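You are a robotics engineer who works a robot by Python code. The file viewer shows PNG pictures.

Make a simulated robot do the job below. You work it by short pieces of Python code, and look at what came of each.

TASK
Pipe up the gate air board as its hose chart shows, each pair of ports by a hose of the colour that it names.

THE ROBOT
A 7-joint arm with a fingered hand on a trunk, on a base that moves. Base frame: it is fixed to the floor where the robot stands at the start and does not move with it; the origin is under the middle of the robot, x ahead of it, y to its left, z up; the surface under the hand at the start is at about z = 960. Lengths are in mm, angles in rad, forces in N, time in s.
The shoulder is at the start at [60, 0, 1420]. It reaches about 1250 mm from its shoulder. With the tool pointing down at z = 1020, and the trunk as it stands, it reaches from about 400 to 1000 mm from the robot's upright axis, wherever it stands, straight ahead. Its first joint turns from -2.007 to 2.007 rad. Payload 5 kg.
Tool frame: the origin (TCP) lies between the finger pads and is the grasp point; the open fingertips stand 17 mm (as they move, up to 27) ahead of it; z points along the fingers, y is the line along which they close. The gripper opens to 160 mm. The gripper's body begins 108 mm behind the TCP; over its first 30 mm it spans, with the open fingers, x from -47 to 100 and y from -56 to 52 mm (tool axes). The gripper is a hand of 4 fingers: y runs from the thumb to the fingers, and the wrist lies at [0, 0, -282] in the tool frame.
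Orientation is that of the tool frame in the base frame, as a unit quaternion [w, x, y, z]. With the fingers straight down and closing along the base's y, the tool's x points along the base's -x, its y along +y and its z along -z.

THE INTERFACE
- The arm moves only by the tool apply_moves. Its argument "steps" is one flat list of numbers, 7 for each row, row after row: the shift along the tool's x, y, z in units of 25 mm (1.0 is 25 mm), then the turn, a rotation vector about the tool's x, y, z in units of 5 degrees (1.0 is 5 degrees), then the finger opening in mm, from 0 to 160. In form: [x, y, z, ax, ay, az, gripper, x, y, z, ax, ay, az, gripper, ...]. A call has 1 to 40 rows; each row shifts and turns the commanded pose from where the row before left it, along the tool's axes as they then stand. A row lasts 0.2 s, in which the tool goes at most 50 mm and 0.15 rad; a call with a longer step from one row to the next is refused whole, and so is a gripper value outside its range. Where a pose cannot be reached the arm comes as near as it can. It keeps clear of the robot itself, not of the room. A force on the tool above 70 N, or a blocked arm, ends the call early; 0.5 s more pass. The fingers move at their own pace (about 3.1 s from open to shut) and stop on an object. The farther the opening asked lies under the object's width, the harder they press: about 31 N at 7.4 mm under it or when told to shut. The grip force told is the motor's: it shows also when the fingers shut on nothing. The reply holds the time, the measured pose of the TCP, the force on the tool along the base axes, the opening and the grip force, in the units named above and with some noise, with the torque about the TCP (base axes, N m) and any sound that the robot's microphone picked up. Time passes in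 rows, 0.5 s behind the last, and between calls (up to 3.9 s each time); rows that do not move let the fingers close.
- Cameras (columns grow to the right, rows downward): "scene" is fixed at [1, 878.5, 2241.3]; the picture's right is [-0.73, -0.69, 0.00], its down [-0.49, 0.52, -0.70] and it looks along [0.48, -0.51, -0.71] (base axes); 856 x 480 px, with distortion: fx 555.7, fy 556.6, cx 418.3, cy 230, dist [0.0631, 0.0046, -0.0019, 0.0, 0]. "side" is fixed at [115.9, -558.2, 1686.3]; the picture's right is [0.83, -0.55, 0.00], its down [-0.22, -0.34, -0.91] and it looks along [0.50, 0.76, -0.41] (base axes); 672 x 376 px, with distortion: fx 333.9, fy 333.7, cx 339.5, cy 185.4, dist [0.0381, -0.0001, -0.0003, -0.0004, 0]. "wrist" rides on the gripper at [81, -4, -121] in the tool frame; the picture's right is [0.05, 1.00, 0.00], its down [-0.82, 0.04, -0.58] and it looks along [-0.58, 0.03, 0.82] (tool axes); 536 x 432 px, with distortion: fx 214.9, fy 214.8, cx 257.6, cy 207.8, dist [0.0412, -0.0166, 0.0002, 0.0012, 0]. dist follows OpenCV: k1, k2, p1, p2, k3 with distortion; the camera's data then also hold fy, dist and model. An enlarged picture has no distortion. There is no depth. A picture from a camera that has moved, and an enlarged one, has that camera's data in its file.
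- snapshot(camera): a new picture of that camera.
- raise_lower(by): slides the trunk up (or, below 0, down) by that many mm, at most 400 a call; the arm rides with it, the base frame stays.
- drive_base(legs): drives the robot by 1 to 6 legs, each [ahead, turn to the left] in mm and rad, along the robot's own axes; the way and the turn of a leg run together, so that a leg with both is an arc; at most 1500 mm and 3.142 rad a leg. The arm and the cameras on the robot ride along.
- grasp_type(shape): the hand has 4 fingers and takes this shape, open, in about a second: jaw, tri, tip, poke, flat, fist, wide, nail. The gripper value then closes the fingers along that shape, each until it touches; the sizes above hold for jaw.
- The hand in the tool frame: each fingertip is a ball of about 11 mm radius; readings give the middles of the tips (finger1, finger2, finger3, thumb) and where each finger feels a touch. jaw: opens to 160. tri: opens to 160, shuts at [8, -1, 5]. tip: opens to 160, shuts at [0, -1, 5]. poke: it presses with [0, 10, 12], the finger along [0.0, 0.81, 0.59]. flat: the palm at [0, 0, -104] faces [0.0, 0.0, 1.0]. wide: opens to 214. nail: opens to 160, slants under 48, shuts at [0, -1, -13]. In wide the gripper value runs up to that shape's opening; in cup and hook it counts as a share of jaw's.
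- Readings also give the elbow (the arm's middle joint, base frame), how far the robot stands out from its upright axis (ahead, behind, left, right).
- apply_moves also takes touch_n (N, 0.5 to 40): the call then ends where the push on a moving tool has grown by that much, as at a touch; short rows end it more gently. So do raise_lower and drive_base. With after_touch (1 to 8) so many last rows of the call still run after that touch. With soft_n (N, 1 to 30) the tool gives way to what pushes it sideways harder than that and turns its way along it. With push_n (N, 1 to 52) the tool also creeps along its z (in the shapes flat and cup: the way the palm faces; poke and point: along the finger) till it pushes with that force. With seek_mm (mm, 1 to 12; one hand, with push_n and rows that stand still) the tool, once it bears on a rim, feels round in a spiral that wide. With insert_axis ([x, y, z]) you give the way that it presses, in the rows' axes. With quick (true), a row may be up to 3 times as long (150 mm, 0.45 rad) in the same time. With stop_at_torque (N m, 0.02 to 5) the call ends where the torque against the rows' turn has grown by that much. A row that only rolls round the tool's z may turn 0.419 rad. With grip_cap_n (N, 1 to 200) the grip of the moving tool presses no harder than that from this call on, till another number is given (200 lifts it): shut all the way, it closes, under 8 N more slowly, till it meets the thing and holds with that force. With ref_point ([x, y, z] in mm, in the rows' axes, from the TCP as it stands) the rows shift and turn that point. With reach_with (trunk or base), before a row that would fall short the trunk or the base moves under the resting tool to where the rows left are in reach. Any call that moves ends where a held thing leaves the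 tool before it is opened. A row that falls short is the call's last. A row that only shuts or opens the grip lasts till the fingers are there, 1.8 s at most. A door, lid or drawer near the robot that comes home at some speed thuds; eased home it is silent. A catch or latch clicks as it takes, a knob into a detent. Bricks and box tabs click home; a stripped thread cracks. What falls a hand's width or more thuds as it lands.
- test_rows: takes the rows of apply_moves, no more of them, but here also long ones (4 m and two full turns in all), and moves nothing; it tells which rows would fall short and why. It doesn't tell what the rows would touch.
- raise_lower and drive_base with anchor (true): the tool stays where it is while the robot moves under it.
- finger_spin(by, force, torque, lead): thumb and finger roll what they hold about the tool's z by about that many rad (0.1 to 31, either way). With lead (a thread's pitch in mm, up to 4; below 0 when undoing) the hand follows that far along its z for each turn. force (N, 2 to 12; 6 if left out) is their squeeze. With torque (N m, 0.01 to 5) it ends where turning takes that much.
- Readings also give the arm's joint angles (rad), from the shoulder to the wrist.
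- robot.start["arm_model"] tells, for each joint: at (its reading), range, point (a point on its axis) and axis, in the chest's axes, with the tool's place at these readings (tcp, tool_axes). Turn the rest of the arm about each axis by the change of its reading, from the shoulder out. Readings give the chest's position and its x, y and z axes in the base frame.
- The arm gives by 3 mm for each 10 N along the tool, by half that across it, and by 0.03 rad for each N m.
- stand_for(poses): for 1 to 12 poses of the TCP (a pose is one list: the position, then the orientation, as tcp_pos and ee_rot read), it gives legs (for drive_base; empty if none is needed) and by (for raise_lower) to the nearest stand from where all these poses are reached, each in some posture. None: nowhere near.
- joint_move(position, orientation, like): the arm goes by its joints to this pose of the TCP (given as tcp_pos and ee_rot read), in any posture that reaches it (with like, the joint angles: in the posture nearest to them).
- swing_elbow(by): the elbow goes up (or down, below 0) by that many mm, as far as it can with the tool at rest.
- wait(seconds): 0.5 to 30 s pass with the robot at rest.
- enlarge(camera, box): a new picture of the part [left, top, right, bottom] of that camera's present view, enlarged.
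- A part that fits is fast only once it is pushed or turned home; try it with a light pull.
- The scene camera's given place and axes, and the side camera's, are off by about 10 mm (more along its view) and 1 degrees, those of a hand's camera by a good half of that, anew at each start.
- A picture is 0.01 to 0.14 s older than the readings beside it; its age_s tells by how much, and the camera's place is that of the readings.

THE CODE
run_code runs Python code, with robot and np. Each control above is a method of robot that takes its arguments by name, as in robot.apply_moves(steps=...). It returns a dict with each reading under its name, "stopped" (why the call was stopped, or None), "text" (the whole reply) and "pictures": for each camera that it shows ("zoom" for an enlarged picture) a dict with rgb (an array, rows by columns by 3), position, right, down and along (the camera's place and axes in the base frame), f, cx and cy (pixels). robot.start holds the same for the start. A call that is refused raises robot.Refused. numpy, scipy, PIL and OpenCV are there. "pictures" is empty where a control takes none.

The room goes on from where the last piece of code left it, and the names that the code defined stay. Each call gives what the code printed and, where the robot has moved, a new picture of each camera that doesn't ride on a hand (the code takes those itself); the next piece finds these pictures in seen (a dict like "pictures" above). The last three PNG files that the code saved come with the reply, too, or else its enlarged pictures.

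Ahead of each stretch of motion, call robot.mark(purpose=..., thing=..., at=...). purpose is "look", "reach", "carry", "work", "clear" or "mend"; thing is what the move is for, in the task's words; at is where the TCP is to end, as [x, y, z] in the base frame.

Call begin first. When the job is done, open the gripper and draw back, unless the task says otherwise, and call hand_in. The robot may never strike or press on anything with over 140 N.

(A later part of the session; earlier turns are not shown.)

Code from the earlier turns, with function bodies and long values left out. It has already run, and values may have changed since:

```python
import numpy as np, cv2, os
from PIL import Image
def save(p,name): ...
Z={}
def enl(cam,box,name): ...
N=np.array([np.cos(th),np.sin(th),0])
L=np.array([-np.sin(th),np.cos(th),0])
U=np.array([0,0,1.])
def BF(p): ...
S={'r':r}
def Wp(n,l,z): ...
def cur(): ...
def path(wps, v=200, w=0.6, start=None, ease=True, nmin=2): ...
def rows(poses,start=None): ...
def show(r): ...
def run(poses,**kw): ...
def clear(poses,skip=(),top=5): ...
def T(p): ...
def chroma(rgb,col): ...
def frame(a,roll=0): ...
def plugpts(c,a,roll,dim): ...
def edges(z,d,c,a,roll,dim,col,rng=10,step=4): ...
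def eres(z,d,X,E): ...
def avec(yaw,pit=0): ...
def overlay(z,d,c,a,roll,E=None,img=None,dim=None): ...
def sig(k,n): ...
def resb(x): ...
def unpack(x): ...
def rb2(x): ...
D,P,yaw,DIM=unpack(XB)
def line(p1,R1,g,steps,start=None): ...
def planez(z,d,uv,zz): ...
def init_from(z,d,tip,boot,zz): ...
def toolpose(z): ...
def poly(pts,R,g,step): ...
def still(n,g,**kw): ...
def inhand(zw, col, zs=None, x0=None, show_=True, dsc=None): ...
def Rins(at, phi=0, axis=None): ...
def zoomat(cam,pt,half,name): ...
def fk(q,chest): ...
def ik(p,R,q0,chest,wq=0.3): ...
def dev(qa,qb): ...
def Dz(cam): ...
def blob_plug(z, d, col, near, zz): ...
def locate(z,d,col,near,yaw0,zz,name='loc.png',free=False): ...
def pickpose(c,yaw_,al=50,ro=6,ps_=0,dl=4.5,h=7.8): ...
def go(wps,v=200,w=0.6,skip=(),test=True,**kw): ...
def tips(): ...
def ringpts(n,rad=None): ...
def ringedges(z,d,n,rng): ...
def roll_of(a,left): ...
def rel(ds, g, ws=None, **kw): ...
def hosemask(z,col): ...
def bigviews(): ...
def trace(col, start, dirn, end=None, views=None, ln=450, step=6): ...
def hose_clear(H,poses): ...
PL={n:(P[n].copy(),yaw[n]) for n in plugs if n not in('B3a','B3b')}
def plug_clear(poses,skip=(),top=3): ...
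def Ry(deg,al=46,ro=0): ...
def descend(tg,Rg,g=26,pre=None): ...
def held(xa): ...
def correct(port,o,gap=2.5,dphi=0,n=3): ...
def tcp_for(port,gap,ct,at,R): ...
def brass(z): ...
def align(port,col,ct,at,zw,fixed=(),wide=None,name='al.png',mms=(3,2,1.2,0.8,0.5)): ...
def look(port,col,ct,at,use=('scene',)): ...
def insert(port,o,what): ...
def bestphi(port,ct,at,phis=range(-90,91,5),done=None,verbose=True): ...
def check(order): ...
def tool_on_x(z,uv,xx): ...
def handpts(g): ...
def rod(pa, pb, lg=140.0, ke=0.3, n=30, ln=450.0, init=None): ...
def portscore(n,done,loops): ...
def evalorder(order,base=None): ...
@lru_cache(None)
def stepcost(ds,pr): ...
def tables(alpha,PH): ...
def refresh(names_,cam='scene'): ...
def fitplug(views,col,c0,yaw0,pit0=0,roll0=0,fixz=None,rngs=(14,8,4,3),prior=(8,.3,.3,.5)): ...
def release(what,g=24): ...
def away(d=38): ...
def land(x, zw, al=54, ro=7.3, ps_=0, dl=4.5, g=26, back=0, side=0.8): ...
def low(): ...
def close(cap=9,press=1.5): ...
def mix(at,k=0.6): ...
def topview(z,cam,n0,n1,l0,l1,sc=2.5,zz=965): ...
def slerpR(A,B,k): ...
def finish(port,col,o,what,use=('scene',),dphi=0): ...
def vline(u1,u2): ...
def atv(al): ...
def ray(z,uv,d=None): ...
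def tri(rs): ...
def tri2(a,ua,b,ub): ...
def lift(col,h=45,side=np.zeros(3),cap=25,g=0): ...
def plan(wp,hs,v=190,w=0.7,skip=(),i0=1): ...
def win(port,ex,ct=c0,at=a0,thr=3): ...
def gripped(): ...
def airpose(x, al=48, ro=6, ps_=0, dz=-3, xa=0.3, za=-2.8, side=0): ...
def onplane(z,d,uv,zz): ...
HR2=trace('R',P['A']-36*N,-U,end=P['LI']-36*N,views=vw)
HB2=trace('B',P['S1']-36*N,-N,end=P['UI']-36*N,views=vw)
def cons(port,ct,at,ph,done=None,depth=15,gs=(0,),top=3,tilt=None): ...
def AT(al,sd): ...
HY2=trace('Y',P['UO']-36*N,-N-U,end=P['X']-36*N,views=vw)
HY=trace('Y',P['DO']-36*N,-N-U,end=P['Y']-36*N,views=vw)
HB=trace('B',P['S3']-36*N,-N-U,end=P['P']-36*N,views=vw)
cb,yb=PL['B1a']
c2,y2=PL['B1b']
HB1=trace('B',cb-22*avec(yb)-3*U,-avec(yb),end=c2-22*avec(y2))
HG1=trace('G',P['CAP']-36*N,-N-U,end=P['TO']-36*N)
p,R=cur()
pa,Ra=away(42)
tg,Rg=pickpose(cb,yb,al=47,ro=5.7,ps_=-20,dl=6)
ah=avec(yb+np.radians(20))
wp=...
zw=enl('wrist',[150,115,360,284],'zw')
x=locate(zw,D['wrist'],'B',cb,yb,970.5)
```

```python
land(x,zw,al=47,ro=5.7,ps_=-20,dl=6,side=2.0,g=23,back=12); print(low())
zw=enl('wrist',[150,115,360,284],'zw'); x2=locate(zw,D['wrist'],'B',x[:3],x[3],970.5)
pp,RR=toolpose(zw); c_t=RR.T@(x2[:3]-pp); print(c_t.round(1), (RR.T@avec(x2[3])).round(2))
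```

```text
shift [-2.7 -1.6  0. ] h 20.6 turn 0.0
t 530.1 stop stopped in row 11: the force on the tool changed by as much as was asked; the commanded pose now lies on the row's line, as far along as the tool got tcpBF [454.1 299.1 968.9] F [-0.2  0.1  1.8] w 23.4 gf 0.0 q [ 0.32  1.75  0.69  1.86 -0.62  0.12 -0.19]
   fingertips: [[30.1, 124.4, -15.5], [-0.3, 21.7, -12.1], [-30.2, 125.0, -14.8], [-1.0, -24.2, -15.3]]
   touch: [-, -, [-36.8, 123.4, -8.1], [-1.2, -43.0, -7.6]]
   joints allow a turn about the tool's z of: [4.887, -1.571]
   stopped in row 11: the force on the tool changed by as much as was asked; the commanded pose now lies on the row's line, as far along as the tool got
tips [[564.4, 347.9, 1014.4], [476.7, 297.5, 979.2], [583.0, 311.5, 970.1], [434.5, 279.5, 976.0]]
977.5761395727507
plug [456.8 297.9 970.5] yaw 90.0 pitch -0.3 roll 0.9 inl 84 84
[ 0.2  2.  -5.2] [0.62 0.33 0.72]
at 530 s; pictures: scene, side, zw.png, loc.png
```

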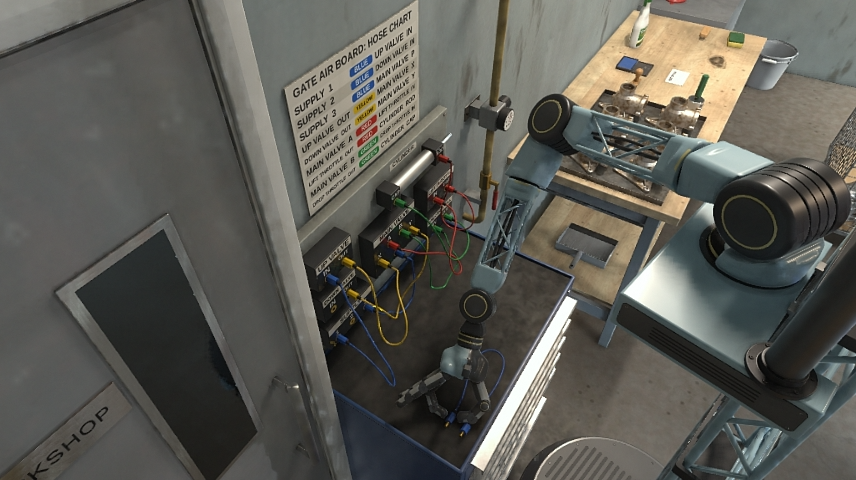

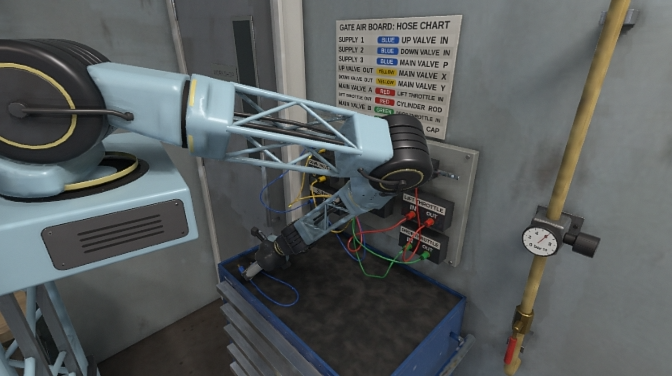

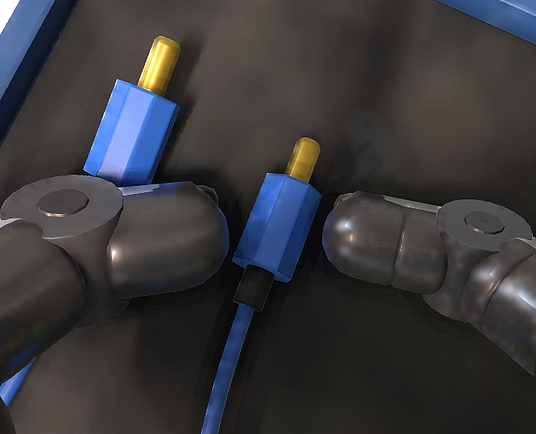

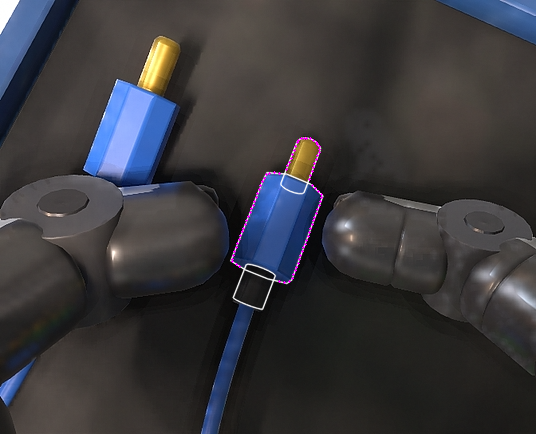

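```python
close(); print(gripped())
zw=enl('wrist',[190,140,320,245],'zw2')
if gripped():
    del PL['B1a']
    robot.mark(purpose='carry',thing='blue plug to SUPPLY 2',at=(P['S2']-20*N).round().tolist())
    ct,at=lift('B',60,6*N-10*L)
    am=mix(at,0.4)
    for ph in range(-90,-55,5): print(ph,cons('S2',ct,am,ph,gs=(0,22)))
```

```text
t 531.8 stop None tcpBF [454.7 299.3 969.4] F [2.1 0.8 8.9] w 8.4 gf 9.3 q [ 0.32  1.75  0.69  1.86 -0.62  0.1  -0.2 ]
   mean force: [0.82, -0.04, 5.42]
   fingertips: [[30.2, 110.4, -3.6], [-0.3, 13.2, -12.2], [-29.8, 120.1, -10.8], [0.2, -18.1, -14.1]]
   touch: [-, [-1.8, 6.4, -3.9], [-37.2, 118.4, -5.4], [-5.4, -9.6, -4.9]]
   joints allow a turn about the tool's z of: [4.887, -1.571]
tips [[549.3, 351.8, 1006.9], [469.2, 294.7, 979.0], [578.1, 313.0, 969.3], [440.0, 283.3, 977.0]]
True
t 533.4 stop None tcpBF [ 461.8  289.7 1024.6] F [-0.1 -0.3 -1.7] w 5.4 gf 11.4 q [ 0.34  1.64  0.71  1.96 -0.58  0.12 -0.16]
   fingertips: [[28.9, 94.5, 4.9], [0.4, 12.8, -11.4], [-30.7, 96.9, 4.5], [-0.4, -17.8, -12.9]]
   touch: [-, [-3.1, 6.0, -3.5], -, [-3.8, -10.2, -2.5]]
   joints allow a turn about the tool's z of: [4.887, -2.443]
in hand c [-0.6 -0.5 -2.2] alpha 45.8 side 0.2 sd [0.  0.1 0.2] [0.1 0.4] off [0. 0. 0.] n 110 0
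-90 [(7.8, 'th/SUP'), (12.6, 'f1/tray'), (12.8, 'f3/tray')]
-85 [(7.8, 'th/SUP'), (12.3, 'f3/tray'), (15.7, 'f1/tray')]
-80 [(7.8, 'th/SUP'), (12.8, 'f3/tray'), (16.9, 'f2/SUP')]
-75 [(7.8, 'th/SUP'), (13.4, 'th/DO'), (14.2, 'f3/tray')]
-70 [(7.8, 'th/SUP'), (10.5, 'th/DO'), (14.6, 'f2/SUP')]
-65 [(7.8, 'th/SUP'), (9.9, 'th/DO'), (10.1, 'cam/X')]
-60 [(-1.2, 'cam/X'), (7.8, 'th/SUP'), (11.7, 'th/DO')]
at 533 s; pictures: scene, side, zw2.png, ih.png
```

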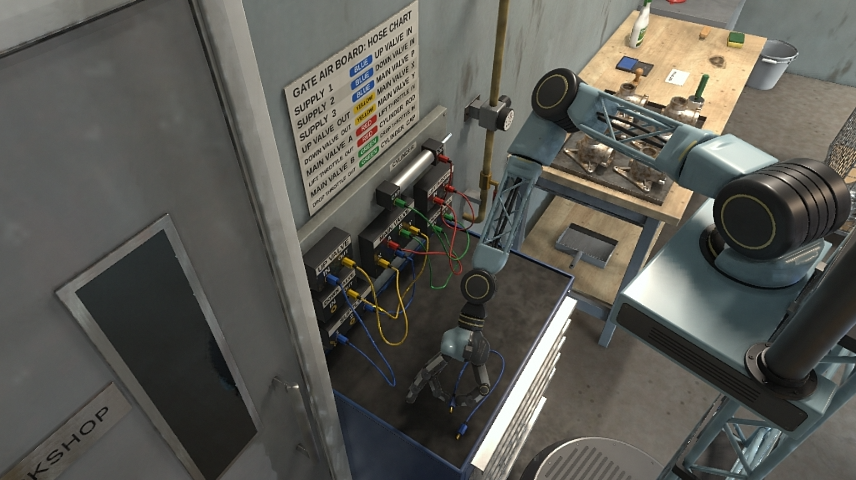

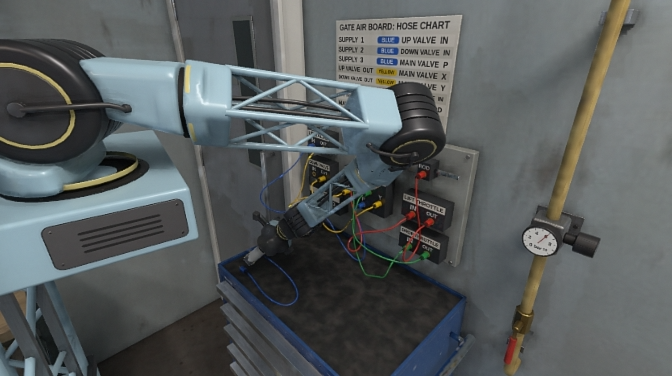

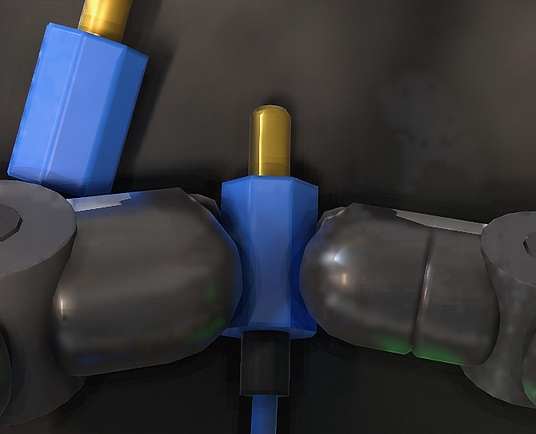

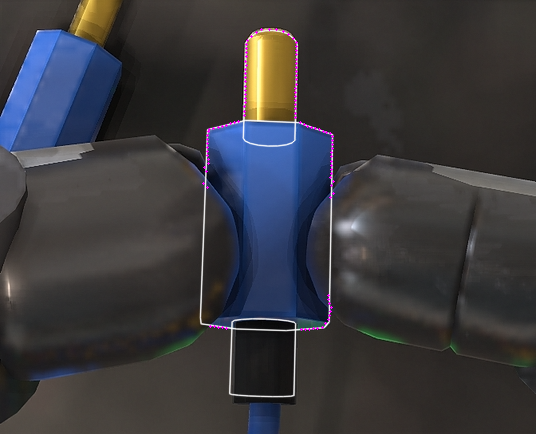

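```python
p,R=cur()
for n2,l2,yw,al_ in ((497,345,70,40),(505,345,72,35),(515,350,75,30)):
    Rt=Ry(yw,al_,7)
    wp=[(Wp(468,295,1180),slerpR(R,Rt,0.6),0),(Wp(n2,l2,1456),Rt,0)]
    ps=plan(wp,dict(HB2=HB2,HY2=HY2),v=190,w=0.7)
    if robot.test_rows(steps=rows(ps))['text'].startswith('every'): break
go(wp,v=190,w=0.7)
zoomat('scene',Wp(470,290,1020),60,'a'); zoomat('side',Wp(470,290,1020),50,'b')
```

```text
rows 14
HB2 [((33, 1, 26), 'f1'), ((72, 1, 22), 'f3')]
HY2 [((28, 3, 44), 'f3'), ((48, 2, 44), 'f1')]
[((84.4, 0), ('th', 'B1b')), ((87.9, 0), ('nail', 'B1b')), ((101.0, 0), ('f2', 'B1b'))]
[((77.9, 0), ('f3', 'tray')), ((92.5, 0), ('th', 'rimF')), ((97.0, 0), ('nail', 'tray'))]
every row is in reach
[((51.8, 0), ('f3', 'tray')), ((70.0, 0), ('th', 'rimF')), ((70.9, 0), ('nail', 'tray'))]
t 536.7 stop None tcpBF [ 499.3  344.3 1457.5] F [-0.8 -0.5 -1.2] w 5.1 gf 11.3 q [ 0.24  0.52  1.08  2.45  0.28 -0.18  0.44]
   fingertips: [[30.4, 93.4, 6.3], [0.4, 12.8, -11.4], [-29.7, 91.8, 4.3], [-0.4, -17.8, -12.9]]
   touch: [-, [-4.0, 5.8, -1.0], -, [-3.5, -10.8, -3.3]]
   joints allow a turn about the tool's z of: [3.84, -4.887]
   err [ 2.3 -0.7  1.5] [-0.02  0.29  0.3 ]
at 537 s; pictures: scene, side, a.png, b.png
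```

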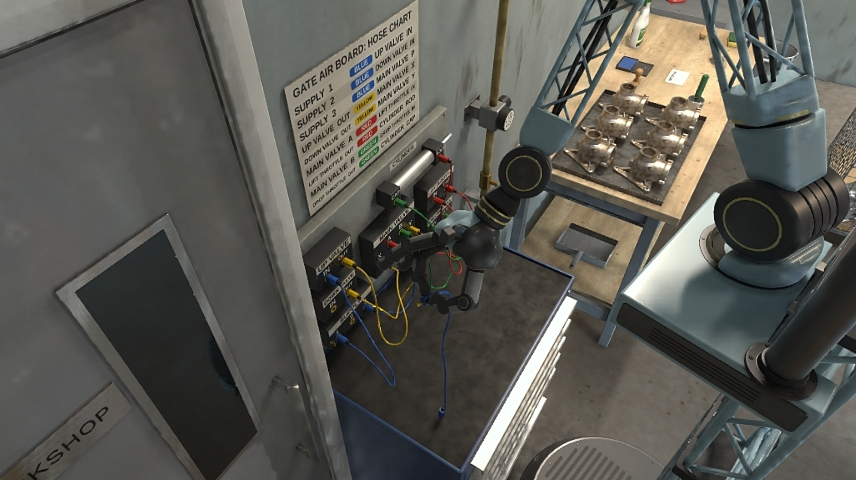

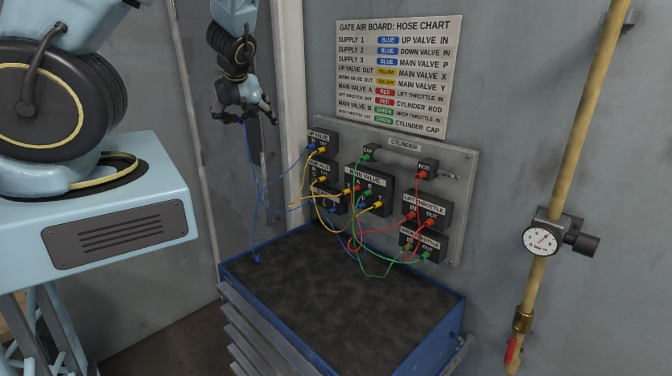

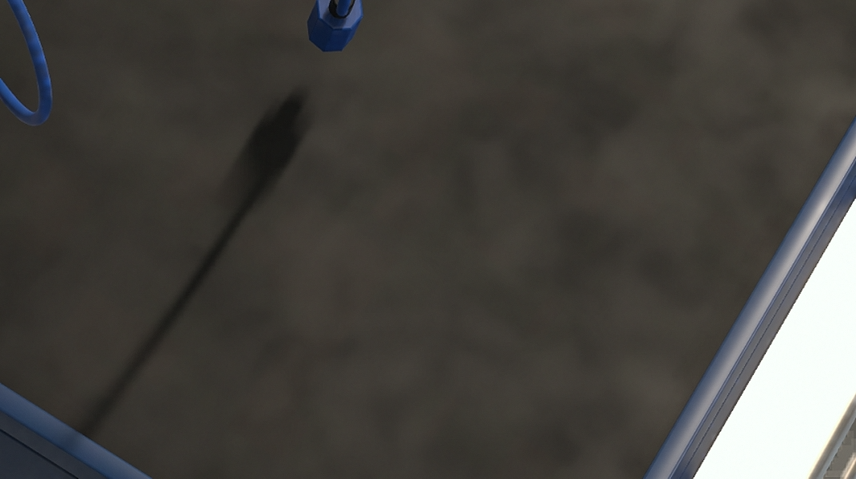

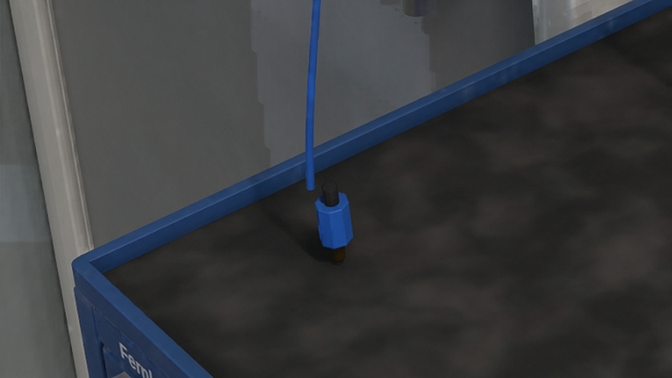

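```python
a=zoomat('scene',Wp(485,285,1000),50,'a'); b=zoomat('side',Wp(485,285,1000),40,'b')
```

```text
at 541 s; pictures: a.png, b.png
```

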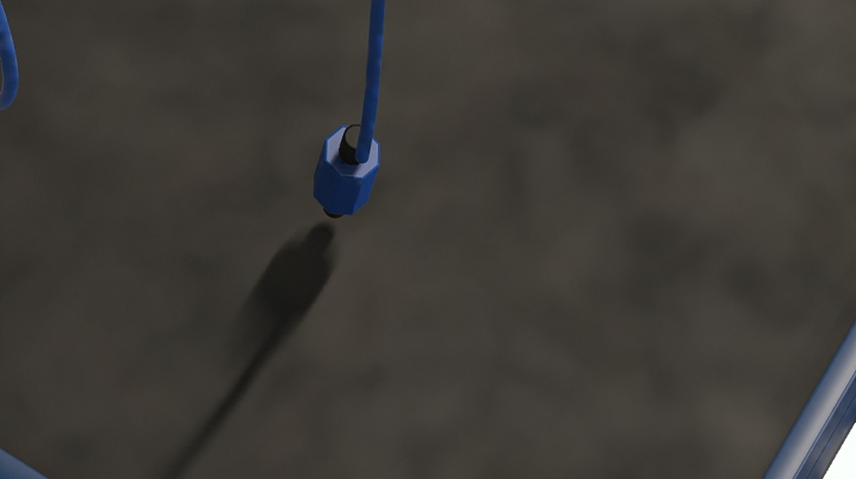

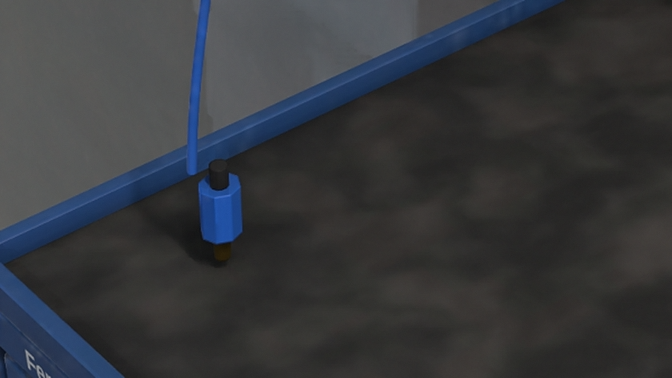

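```python
ims=[]
for i in range(3):
    a=zoomat('scene',Wp(490,295,1000),36,'tmp'); b=zoomat('side',Wp(490,295,1000),28,'tmp')
    ims.append(np.hstack([cv2.resize(a['rgb'],(536,300)),cv2.resize(b['rgb'],(536,300))])); print(a.get('age_s'),b.get('age_s'))
os.remove('tmp.png'); Image.fromarray(np.vstack(ims)).save('a.png')
print(BF(tri2(Z['a'],(335,210),Z['b'],(222,258))))
```

```text
0.043 0.036
0.021 0.047
0.046 0.049
[477.7 299.9 992.1]
at 546 s; pictures: a.png
```

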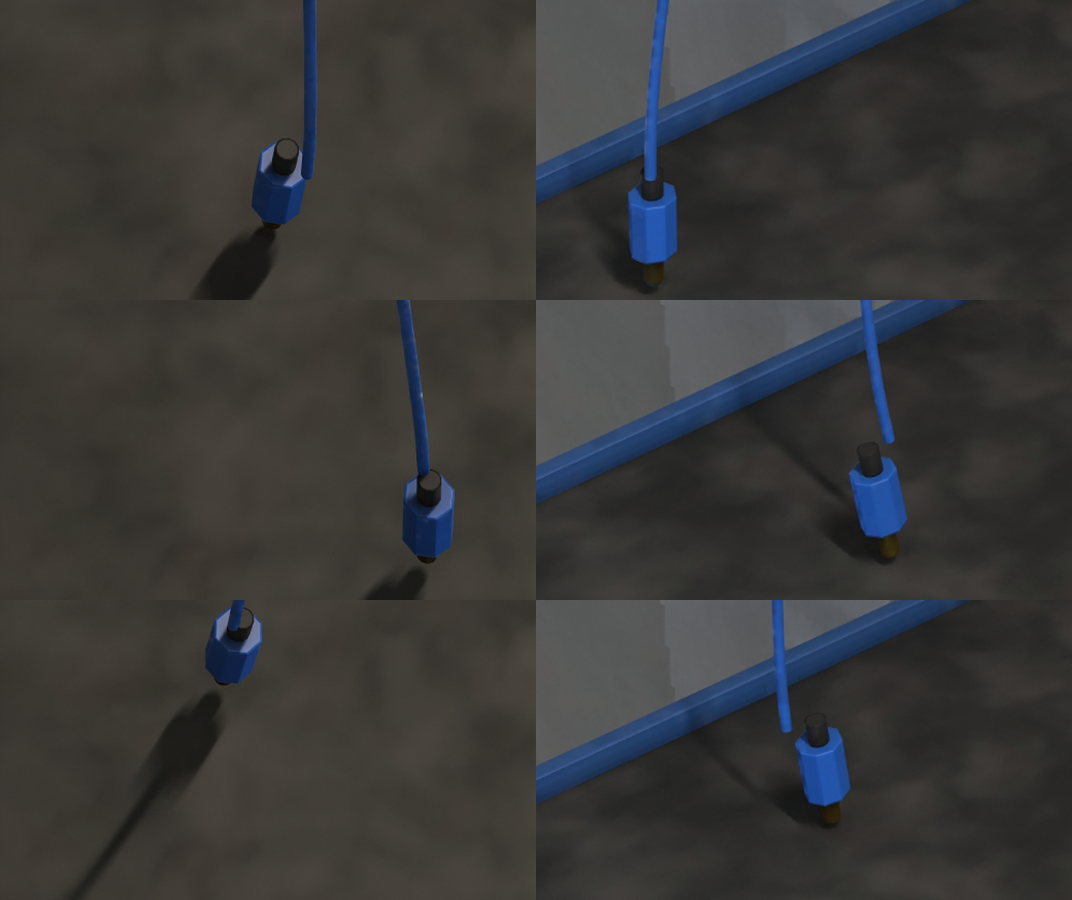

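```python
p,R=cur()
Ri=Rins(am,-72); pre=tcp_for('S2',9,ct,am,Ri)-3*L; print(BF(pre))
wpA=[(Wp(500,220,1385),slerpR(R,Ri,0.08),0),(Wp(510,150,1270),slerpR(R,Ri,0.3),0),(Wp(545,195,1120),slerpR(R,Ri,0.75),0),(Wp(590,232,1088),slerpR(R,Ri,0.97),0)]
wpB=[(Wp(660,256,1084),Ri,0),(pre-30*N+3*L-6*U,Ri,0),(pre,Ri,0)]
ps=plan([(p-20*U,R,0)]+wpA+wpB,dict(HB2=HB2,HY2=HY2,HY=HY,HB=HB,HG1=HG1,HR2=HR2),v=150,w=0.7)
for i in range(len(ps)-12,len(ps)): print(i,BF(ps[i][0]).round(),hose_clear(HY2,[ps[i]])[:2],hose_clear(HY,[ps[i]])[:2])
```

```text
[ 727.6  267.1 1104.8]
rows 26
HB2 [((48, 23, 1), 'nail'), ((51, 23, 1), 'th')]
HY2 [((5, 20, 48), 'th'), ((8, 24, 66), 'palm')]
HY [((-11, 24, 11), 'th'), ((-11, 24, 34), 'f1')]
HB [((-4, 24, 11), 'f1'), ((19, 24, 8), 'f2')]
HG1 [((69, 24, 38), 'wr'), ((79, 9, 20), 'f1')]
HR2 [((44, 24, 44), 'wr'), ((55, 24, 7), 'cam')]
[((27.1, 24), ('f2', 'S3')), ((31.5, 24), ('th', 'DO')), ((34.8, 24), ('th', 'S3'))]
[((17.4, 20), ('f3', 'tray')), ((24.7, 24), ('nail', 'SUP')), ((28.2, 24), ('f2', 'SUP'))]
every row is in reach
14 [ 531.  175. 1158.] [((105, 0, 49), 'nail'), ((108, 0, 48), 'th')] [((86, 0, 53), 'f1'), ((136, 0, 31), 'f3')]
15 [ 537.  185. 1137.] [((97, 0, 48), 'nail'), ((98, 0, 48), 'th')] [((93, 0, 50), 'f1'), ((134, 0, 33), 'f3')]
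16 [ 544.  194. 1121.] [((87, 0, 47), 'th'), ((92, 0, 46), 'nail')] [((92, 0, 33), 'f1'), ((130, 0, 26), 'f2')]
17 [ 554.  204. 1109.] [((74, 0, 46), 'th'), ((86, 0, 44), 'nail')] [((90, 0, 34), 'f1'), ((120, 0, 25), 'nail')]
18 [ 567.  216. 1097.] [((58, 0, 44), 'th'), ((78, 0, 43), 'nail')] [((89, 0, 34), 'f1'), ((107, 0, 25), 'nail')]
19 [ 589.  231. 1088.] [((37, 0, 44), 'th'), ((70, 0, 43), 'nail')] [((85, 0, 34), 'f1'), ((88, 0, 23), 'nail')]
20 [ 616.  242. 1086.] [((20, 0, 46), 'th'), ((63, 0, 40), 'nail')] [((65, 0, 18), 'th'), ((66, 0, 23), 'nail')]
21 [ 644.  251. 1084.] [((5, 0, 48), 'th'), ((63, 0, 39), 'nail')] [((41, 0, 17), 'th'), ((48, 0, 23), 'nail')]
22 [ 672.  261. 1087.] [((11, 0, 51), 'th'), ((48, 0, 52), 'palm')] [((23, 0, 15), 'th'), ((38, 0, 34), 'f1')]
23 [ 697.  270. 1099.] [((8, 0, 54), 'th'), ((23, 0, 48), 'palm')] [((7, 0, 11), 'th'), ((13, 0, 33), 'f1')]
24 [ 718.  269. 1103.] [((10, 0, 57), 'th'), ((13, 0, 64), 'palm')] [((-8, 0, 33), 'f1'), ((-6, 0, 9), 'th')]
25 [ 728.  267. 1105.] [((8, 0, 66), 'palm'), ((12, 0, 59), 'th')] [((-11, 0, 11), 'th'), ((-11, 0, 34), 'f1')]
at 550 s; pictures: scene, side
```

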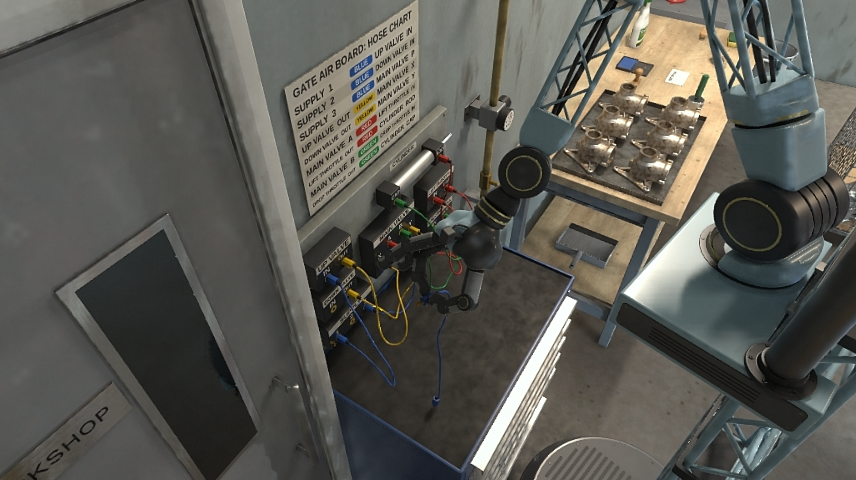

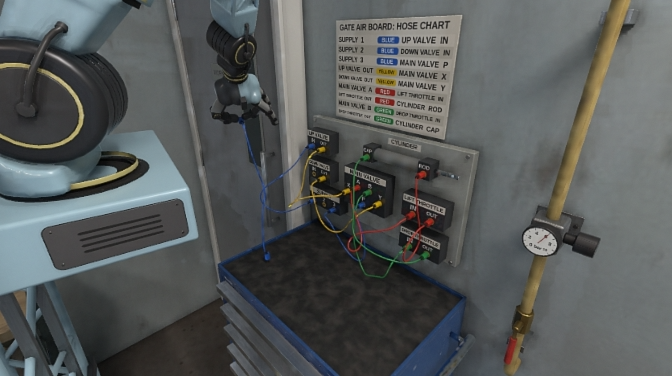

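```python
r=rel([-5*U,-5*U,-4*U,-4*U-1*L,-3*U-3*L,-3*U-6*L],0)
go(wpA,v=150,w=0.7)
zoomat('scene',Wp(560,240,1030),85,'a'); zoomat('side',Wp(560,240,1030),65,'b')
```

```text
t 555.9 stop None tcpBF [ 498.1  336.1 1434. ] F [ 0.2  0.3 -1. ] w 5.1 gf 10.9 q [ 0.23  0.58  1.04  2.46  0.25 -0.24  0.42]
   fingertips: [[29.8, 94.1, 5.1], [0.4, 12.8, -11.4], [-29.8, 92.8, 5.1], [-0.4, -17.8, -12.9]]
   touch: [-, [-4.0, 5.5, -2.2], -, [-3.8, -9.6, -2.4]]
   joints allow a turn about the tool's z of: [4.014, -4.887]
[((21.0, 19), ('f3', 'tray')), ((36.1, 19), ('f1', 'tray')), ((69.1, 19), ('f2', 'tray'))]
t 562.2 stop None tcpBF [ 590.7  230.1 1087.9] F [ 0.4 -1.2  0.6] w 4.3 gf 10.9 q [ 0.56  1.82  0.61  2.06 -1.01 -0.9   1.91]
   fingertips: [[30.0, 91.4, 5.2], [0.4, 12.8, -11.4], [-29.8, 92.8, 5.1], [-0.4, -17.8, -12.9]]
   touch: [-, [-3.8, 6.0, -2.0], -, [-3.0, -9.6, -0.6]]
   joints allow a turn about the tool's z of: [0.175, -6.109]
   err [ 0.7 -1.9 -0.1] [-0.5   0.15 -0.21]
at 562 s; pictures: scene, side, a.png, b.png
```

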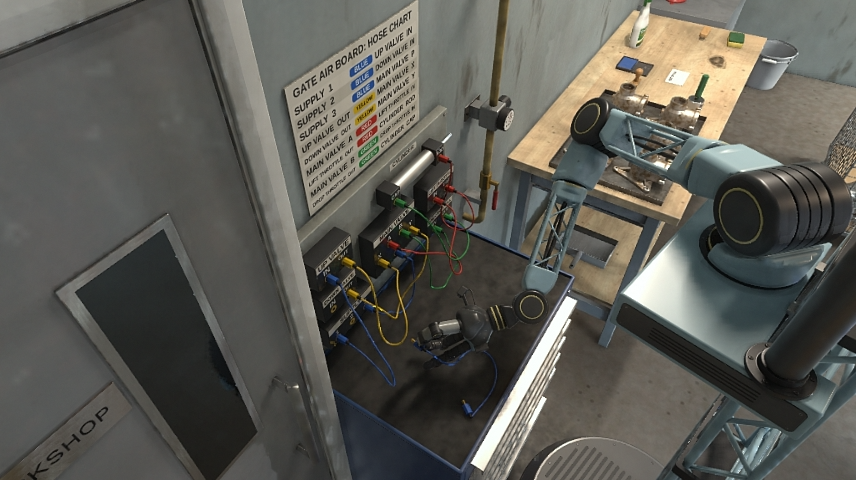

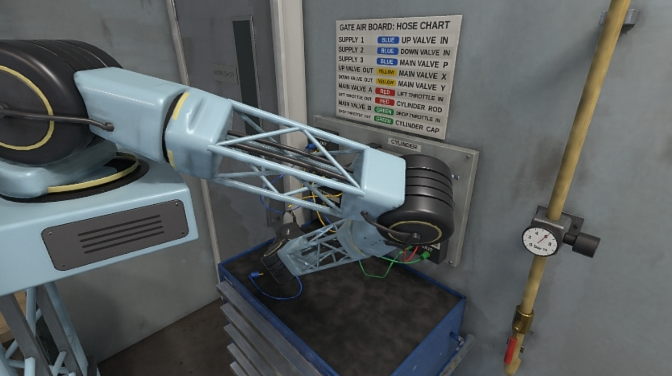

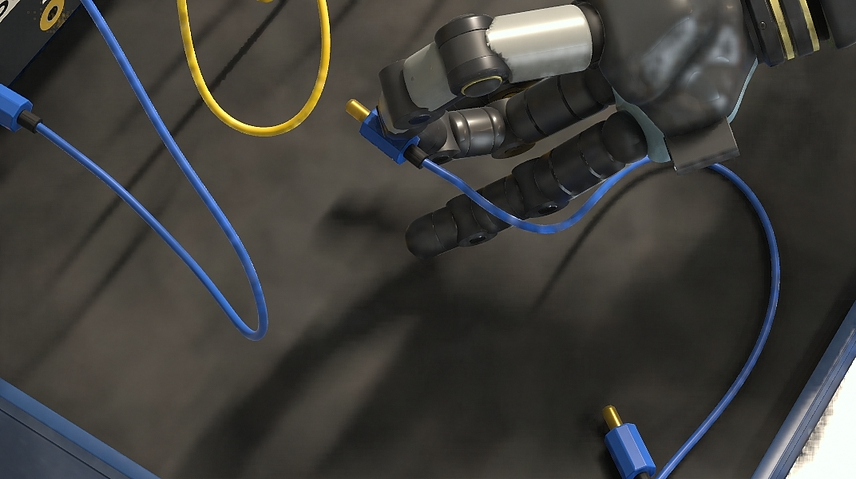

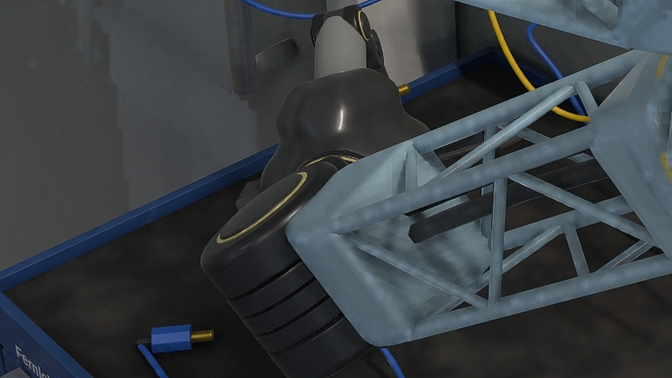

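```python
print(BF(np.array(S['r']['elbow'])),S['r']['chest position'],S['r']['joint angles'])
p,R=cur(); print('wrist',BF(p+R@np.array([0,0,-282.])),BF(pre+Ri@np.array([0,0,-282.])+23*N))
ps=path(wpB+[(pre+23*N,Ri,0)],v=100,w=0.6); t=robot.test_rows(steps=rows(ps)); print(t['text']); print([k for k in t])
print(robot.start['arm_model'])
```

```text
[ 420.2 -321.4 1451.7] [-0.4, -0.3, 1609.3] [0.565, 1.824, 0.609, 2.059, -1.012, -0.897, 1.913]
wrist [ 399.5   34.6 1156.8] [ 555.2   74.1 1168.7]
every row is in reach
fingertips at the last pose, as now bent (base frame): [[717.0, 370.0, 1023.0], [679.0, 396.0, 1096.0], [667.0, 400.0, 1010.0], [676.0, 404.0, 1126.0]]
['stopped', 'text', 'every row is in reach', 'fingertips at the last pose, as now bent (base frame)', 'pictures']
{'at': [0.18029, 0.16965, 0.02688, 1.71147, -0.00506, 1.2603, -1.72247], 'range': [[-1.95477, 1.95477], [-0.31416, 2.70526], [-2.56563, 2.56563], [0.03491, 2.56563], [-2.86234, 2.86234], [-2.00713, 2.00713], [-3.00197, 3.00197]], 'point': [[59.9, -0.1, -99.9], [59.9, -0.1, 0.1], [84.8, -4.6, 147.7], [184.9, -21.7, 484.8], [336.7, -45.3, 480.9], [631.6, -90.5, 385.3], [631.7, -90.5, 315.3]], 'axis': [[0.0001, 0.0001, -1.0], [0.1794, 0.9838, 0.0001], [0.1661, -0.0304, 0.9856], [0.1532, 0.9882, 0.0046], [0.9412, -0.1445, -0.3053], [0.1516, 0.9884, -0.0003], [0.0001, -0.0003, -1.0]], 'slides': [False, False, False, False, False, False, False], 'tcp': [631.7, -90.6, 103.5], 'tool_axes': [[-1.0, 0.0005, -0.0001], [0.0005, 1.0, -0.0003], [0.0001, -0.0003, -1.0]]}
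at 562 s; pictures: scene, side
```

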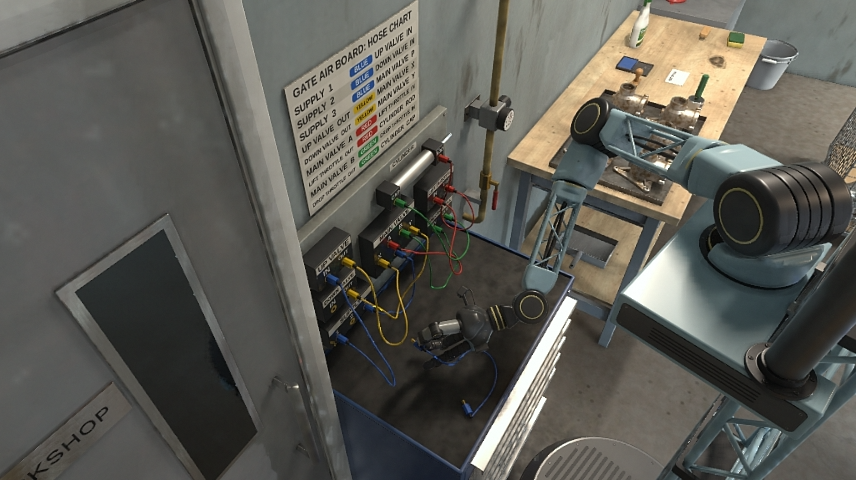

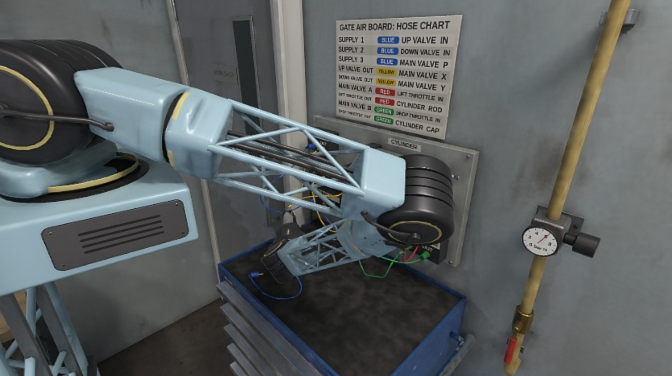

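```python
go(wpB,v=100,w=0.6)
o1,o2=look('S2','B',ct,am,use=('scene',))
zoomat('scene',Wp(600,240,1060),95,'a')
z=robot.snapshot(camera='wrist')['pictures']['wrist']; save(z,'c.png')
```

```text
[((17.2, 4), ('f3', 'tray')), ((24.7, 9), ('nail', 'SUP')), ((28.2, 9), ('f2', 'SUP'))]
t 564.6 stop None tcpBF [ 730.3  267.7 1107.2] F [-0.  -0.2 -0.8] w 5.4 gf 11.5 q [ 0.46  1.82  0.79  1.83 -0.96 -0.73  2.08]
   fingertips: [[30.3, 93.0, 4.7], [0.4, 12.8, -11.4], [-29.8, 92.8, 5.1], [-0.4, -17.8, -12.9]]
   touch: [-, [-4.4, 6.1, -1.8], -, [-3.0, -10.4, -2.7]]
   joints allow a turn about the tool's z of: [0.175, -6.283]
   err [2.7 0.6 2.4] [ 0.3  -0.05  0.32]
tip-port [-8.26 -6.42  3.  ] yaw -9.9 pitch 1.5 board off [ 4.4 -2.1 -4.2] [(80, {'S2': 48}), (0, {'S2': 48})]
ray shift 0.7 score 59
tip-port [-8.17 -6.04  2.85] yaw -9.7 pitch 1.5 board off [ 4.3 -2.3 -4.1] [(78, {'S2': 48}), (0, {'S2': 48}), (65, {})]
at 565 s; pictures: scene, side, al.png, a.png, c.png
```

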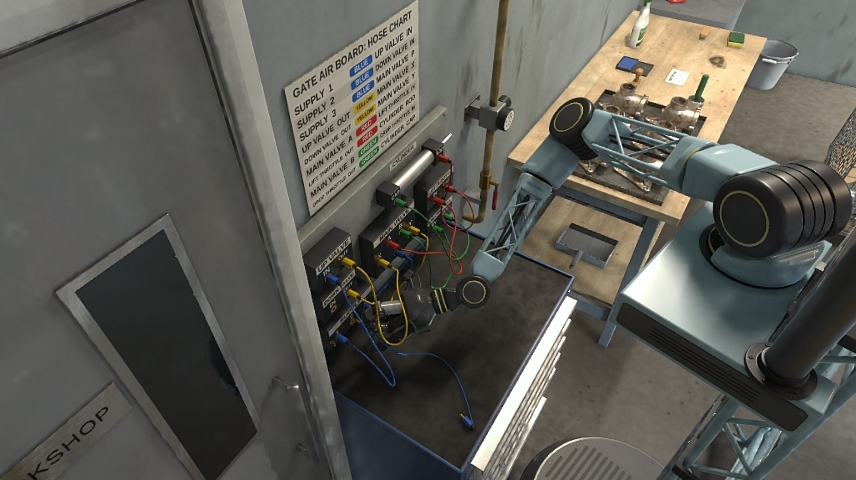

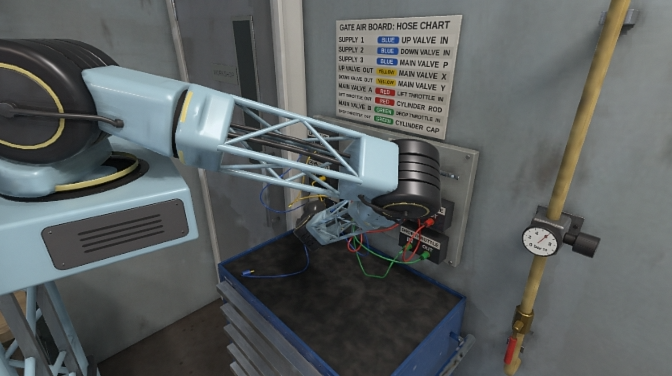

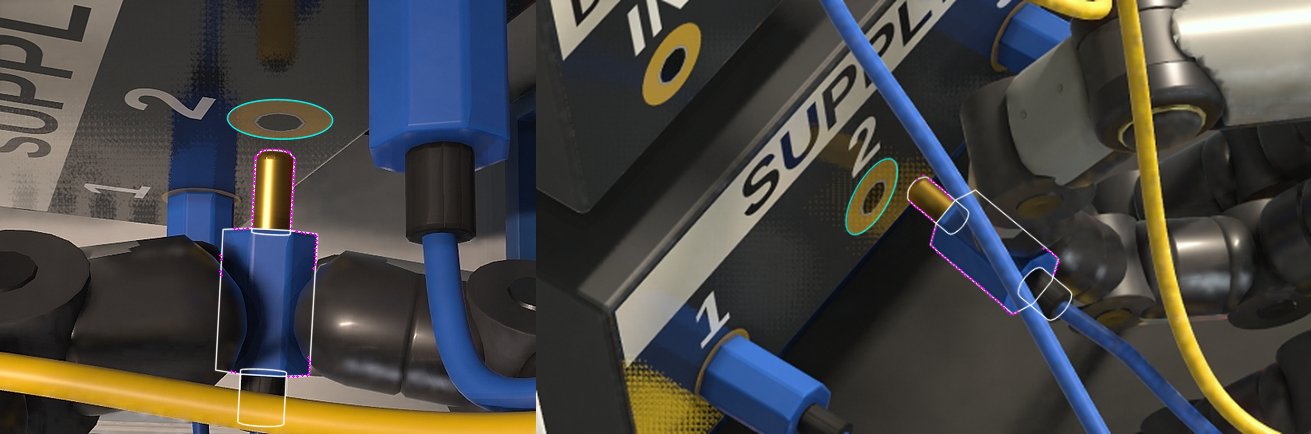

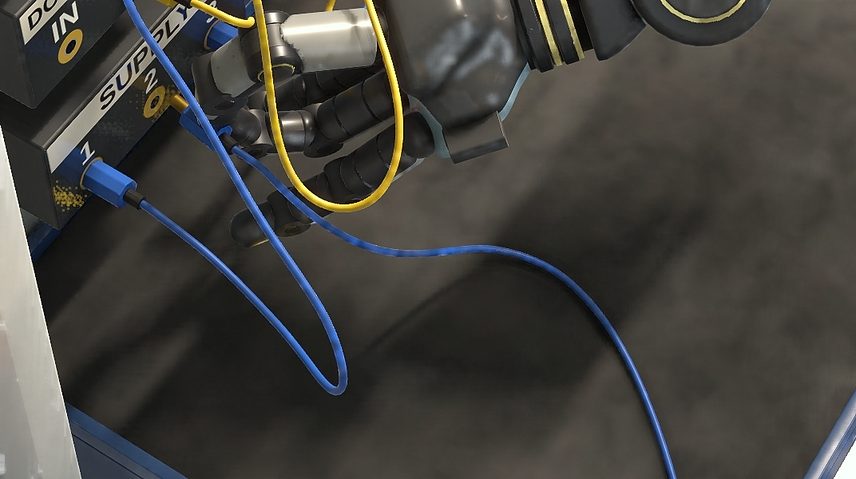

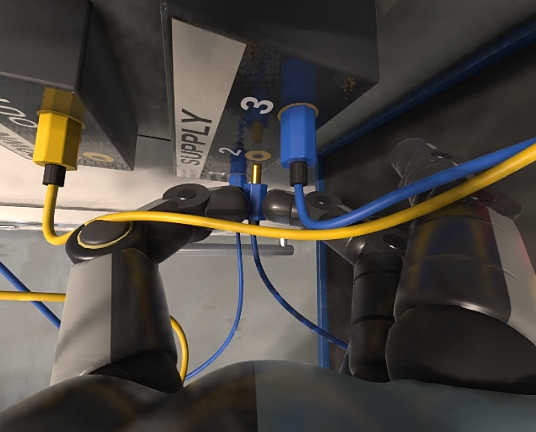

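```python
ct2,at2=held(o2[2]); print(ct2.round(1),np.degrees(np.arctan2(at2[2],at2[0])).round(1),np.degrees(np.arcsin(at2[1])).round(1))
for ph in range(-92,-62,3):
    Rn=Rins(at2,ph); pn=tcp_for('S2',3,ct2,at2,Rn)
    ps=path([(pn,Rn,0),(pn+24*N,Rn,0)],v=60,w=0.4)
    print(ph,cons('S2',ct2,at2,ph,gs=(0,22),top=4),robot.test_rows(steps=rows(ps))['text'][:70].replace('\n',' '))
refresh(['B1b']) if False else None
zoomat('scene',Wp(430,270,971),36,'a')
```

```text
[-0.3 -0.4 -2. ] 34.0 1.5
-92 [(7.4, 'th/SUP'), (12.2, 'f3/tray'), (12.3, 'f1/tray'), (17.2, 'f2/SUP')] every row is in reach fingertips at the last pose, as now bent (base f
-89 [(7.4, 'th/SUP'), (11.8, 'f3/tray'), (13.7, 'f1/tray'), (16.7, 'f2/SUP')] every row is in reach fingertips at the last pose, as now bent (base f
-86 [(7.4, 'th/SUP'), (11.8, 'f3/tray'), (15.4, 'f1/tray'), (16.2, 'f2/SUP')] every row is in reach fingertips at the last pose, as now bent (base f
-83 [(7.4, 'th/SUP'), (12.1, 'f3/tray'), (14.4, 'cam/MAIN'), (15.6, 'f2/SUP')] every row is in reach fingertips at the last pose, as now bent (base f
-80 [(6.8, 'cam/MAIN'), (7.4, 'th/SUP'), (12.8, 'f3/tray'), (14.9, 'f2/SUP')] every row is in reach fingertips at the last pose, as now bent (base f
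-77 [(-0.6, 'cam/MAIN'), (7.4, 'th/SUP'), (13.8, 'f3/tray'), (14.1, 'f2/SUP')] every row is in reach fingertips at the last pose, as now bent (base f
-74 [(-7.2, 'cam/MAIN'), (7.4, 'th/SUP'), (13.4, 'f2/SUP'), (13.5, 'th/DO')] every row is in reach fingertips at the last pose, as now bent (base f
-71 [(-10.5, 'cam/MAIN'), (7.4, 'th/SUP'), (10.8, 'th/DO'), (12.5, 'f2/SUP')] every row is in reach fingertips at the last pose, as now bent (base f
-68 [(-10.5, 'cam/MAIN'), (7.4, 'th/SUP'), (8.7, 'th/DO'), (11.7, 'f2/SUP')] every row is in reach fingertips at the last pose, as now bent (base f
-65 [(-10.5, 'cam/MAIN'), (7.4, 'th/SUP'), (7.5, 'th/DO'), (8.7, 'cam/X')] every row is in reach fingertips at the last pose, as now bent (base f
at 565 s; pictures: scene, side, a.png
```

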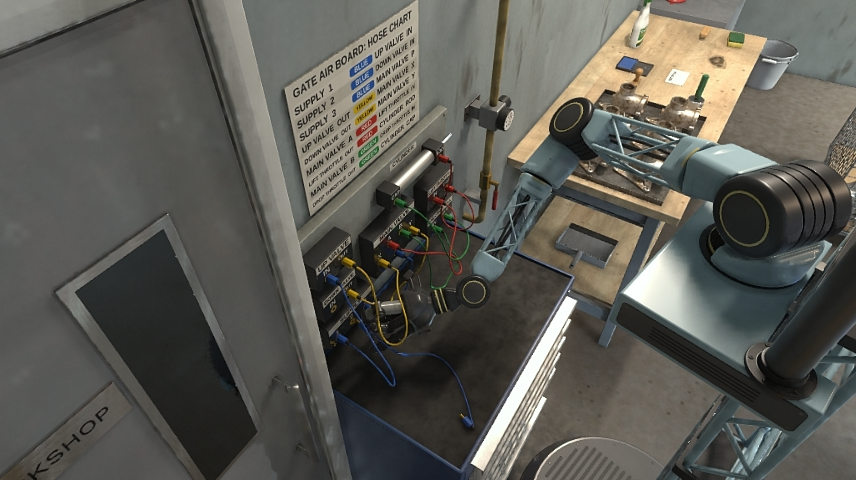

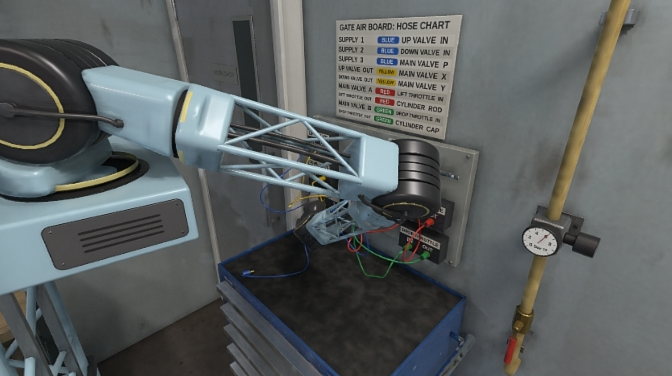

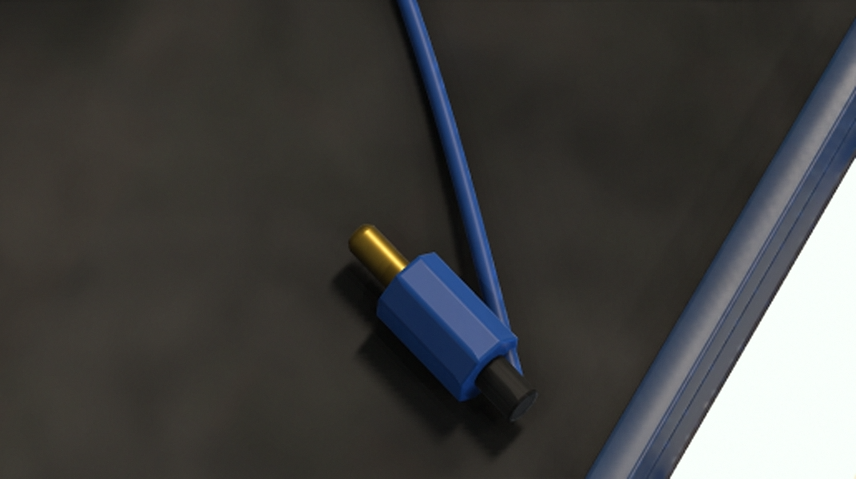

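```python
o1,o2=finish('S2','B',o2,('blue','SUPPLY 2'),use=('scene',),dphi=-12)
zoomat('scene',P['S2']-20*N,36,'a')
```

```text
held [-0.3 -0.4 -2. ] alpha 34.0 move [ 4.6  2.1 -1.9] turn 15.5
t 566.2 stop None tcpBF [ 732.6  270.6 1104.3] F [-0.4 -0.   0.2] w 4.8 gf 11.0 q [ 0.48  1.88  0.8   1.66 -1.54 -0.68  2.67]
   fingertips: [[30.3, 93.0, 4.7], [0.4, 12.8, -11.4], [-29.8, 92.8, 5.1], [-0.4, -17.8, -12.9]]
   touch: [-, [-3.9, 5.7, -1.3], -, [-3.9, -8.6, -0.3]]
   joints allow a turn about the tool's z of: [0.175, -5.76]
tip-port [  1.86  -2.37 -10.33] yaw -2.1 pitch 0.7 board off [-1.8 -1.3  6.9] [(40, {'S2': 6}), (0, {'S2': 7})]
ray shift -3.5 score 69
tip-port [ 1.13 -5.69 -9.94] yaw -0.7 pitch 0.6 board off [-1.2  1.8  6.5] [(42, {'S2': 6}), (0, {'S2': 7}), (70, {})]
NOT INSERTED
at 566 s; pictures: scene, side, al.png, a.png
```

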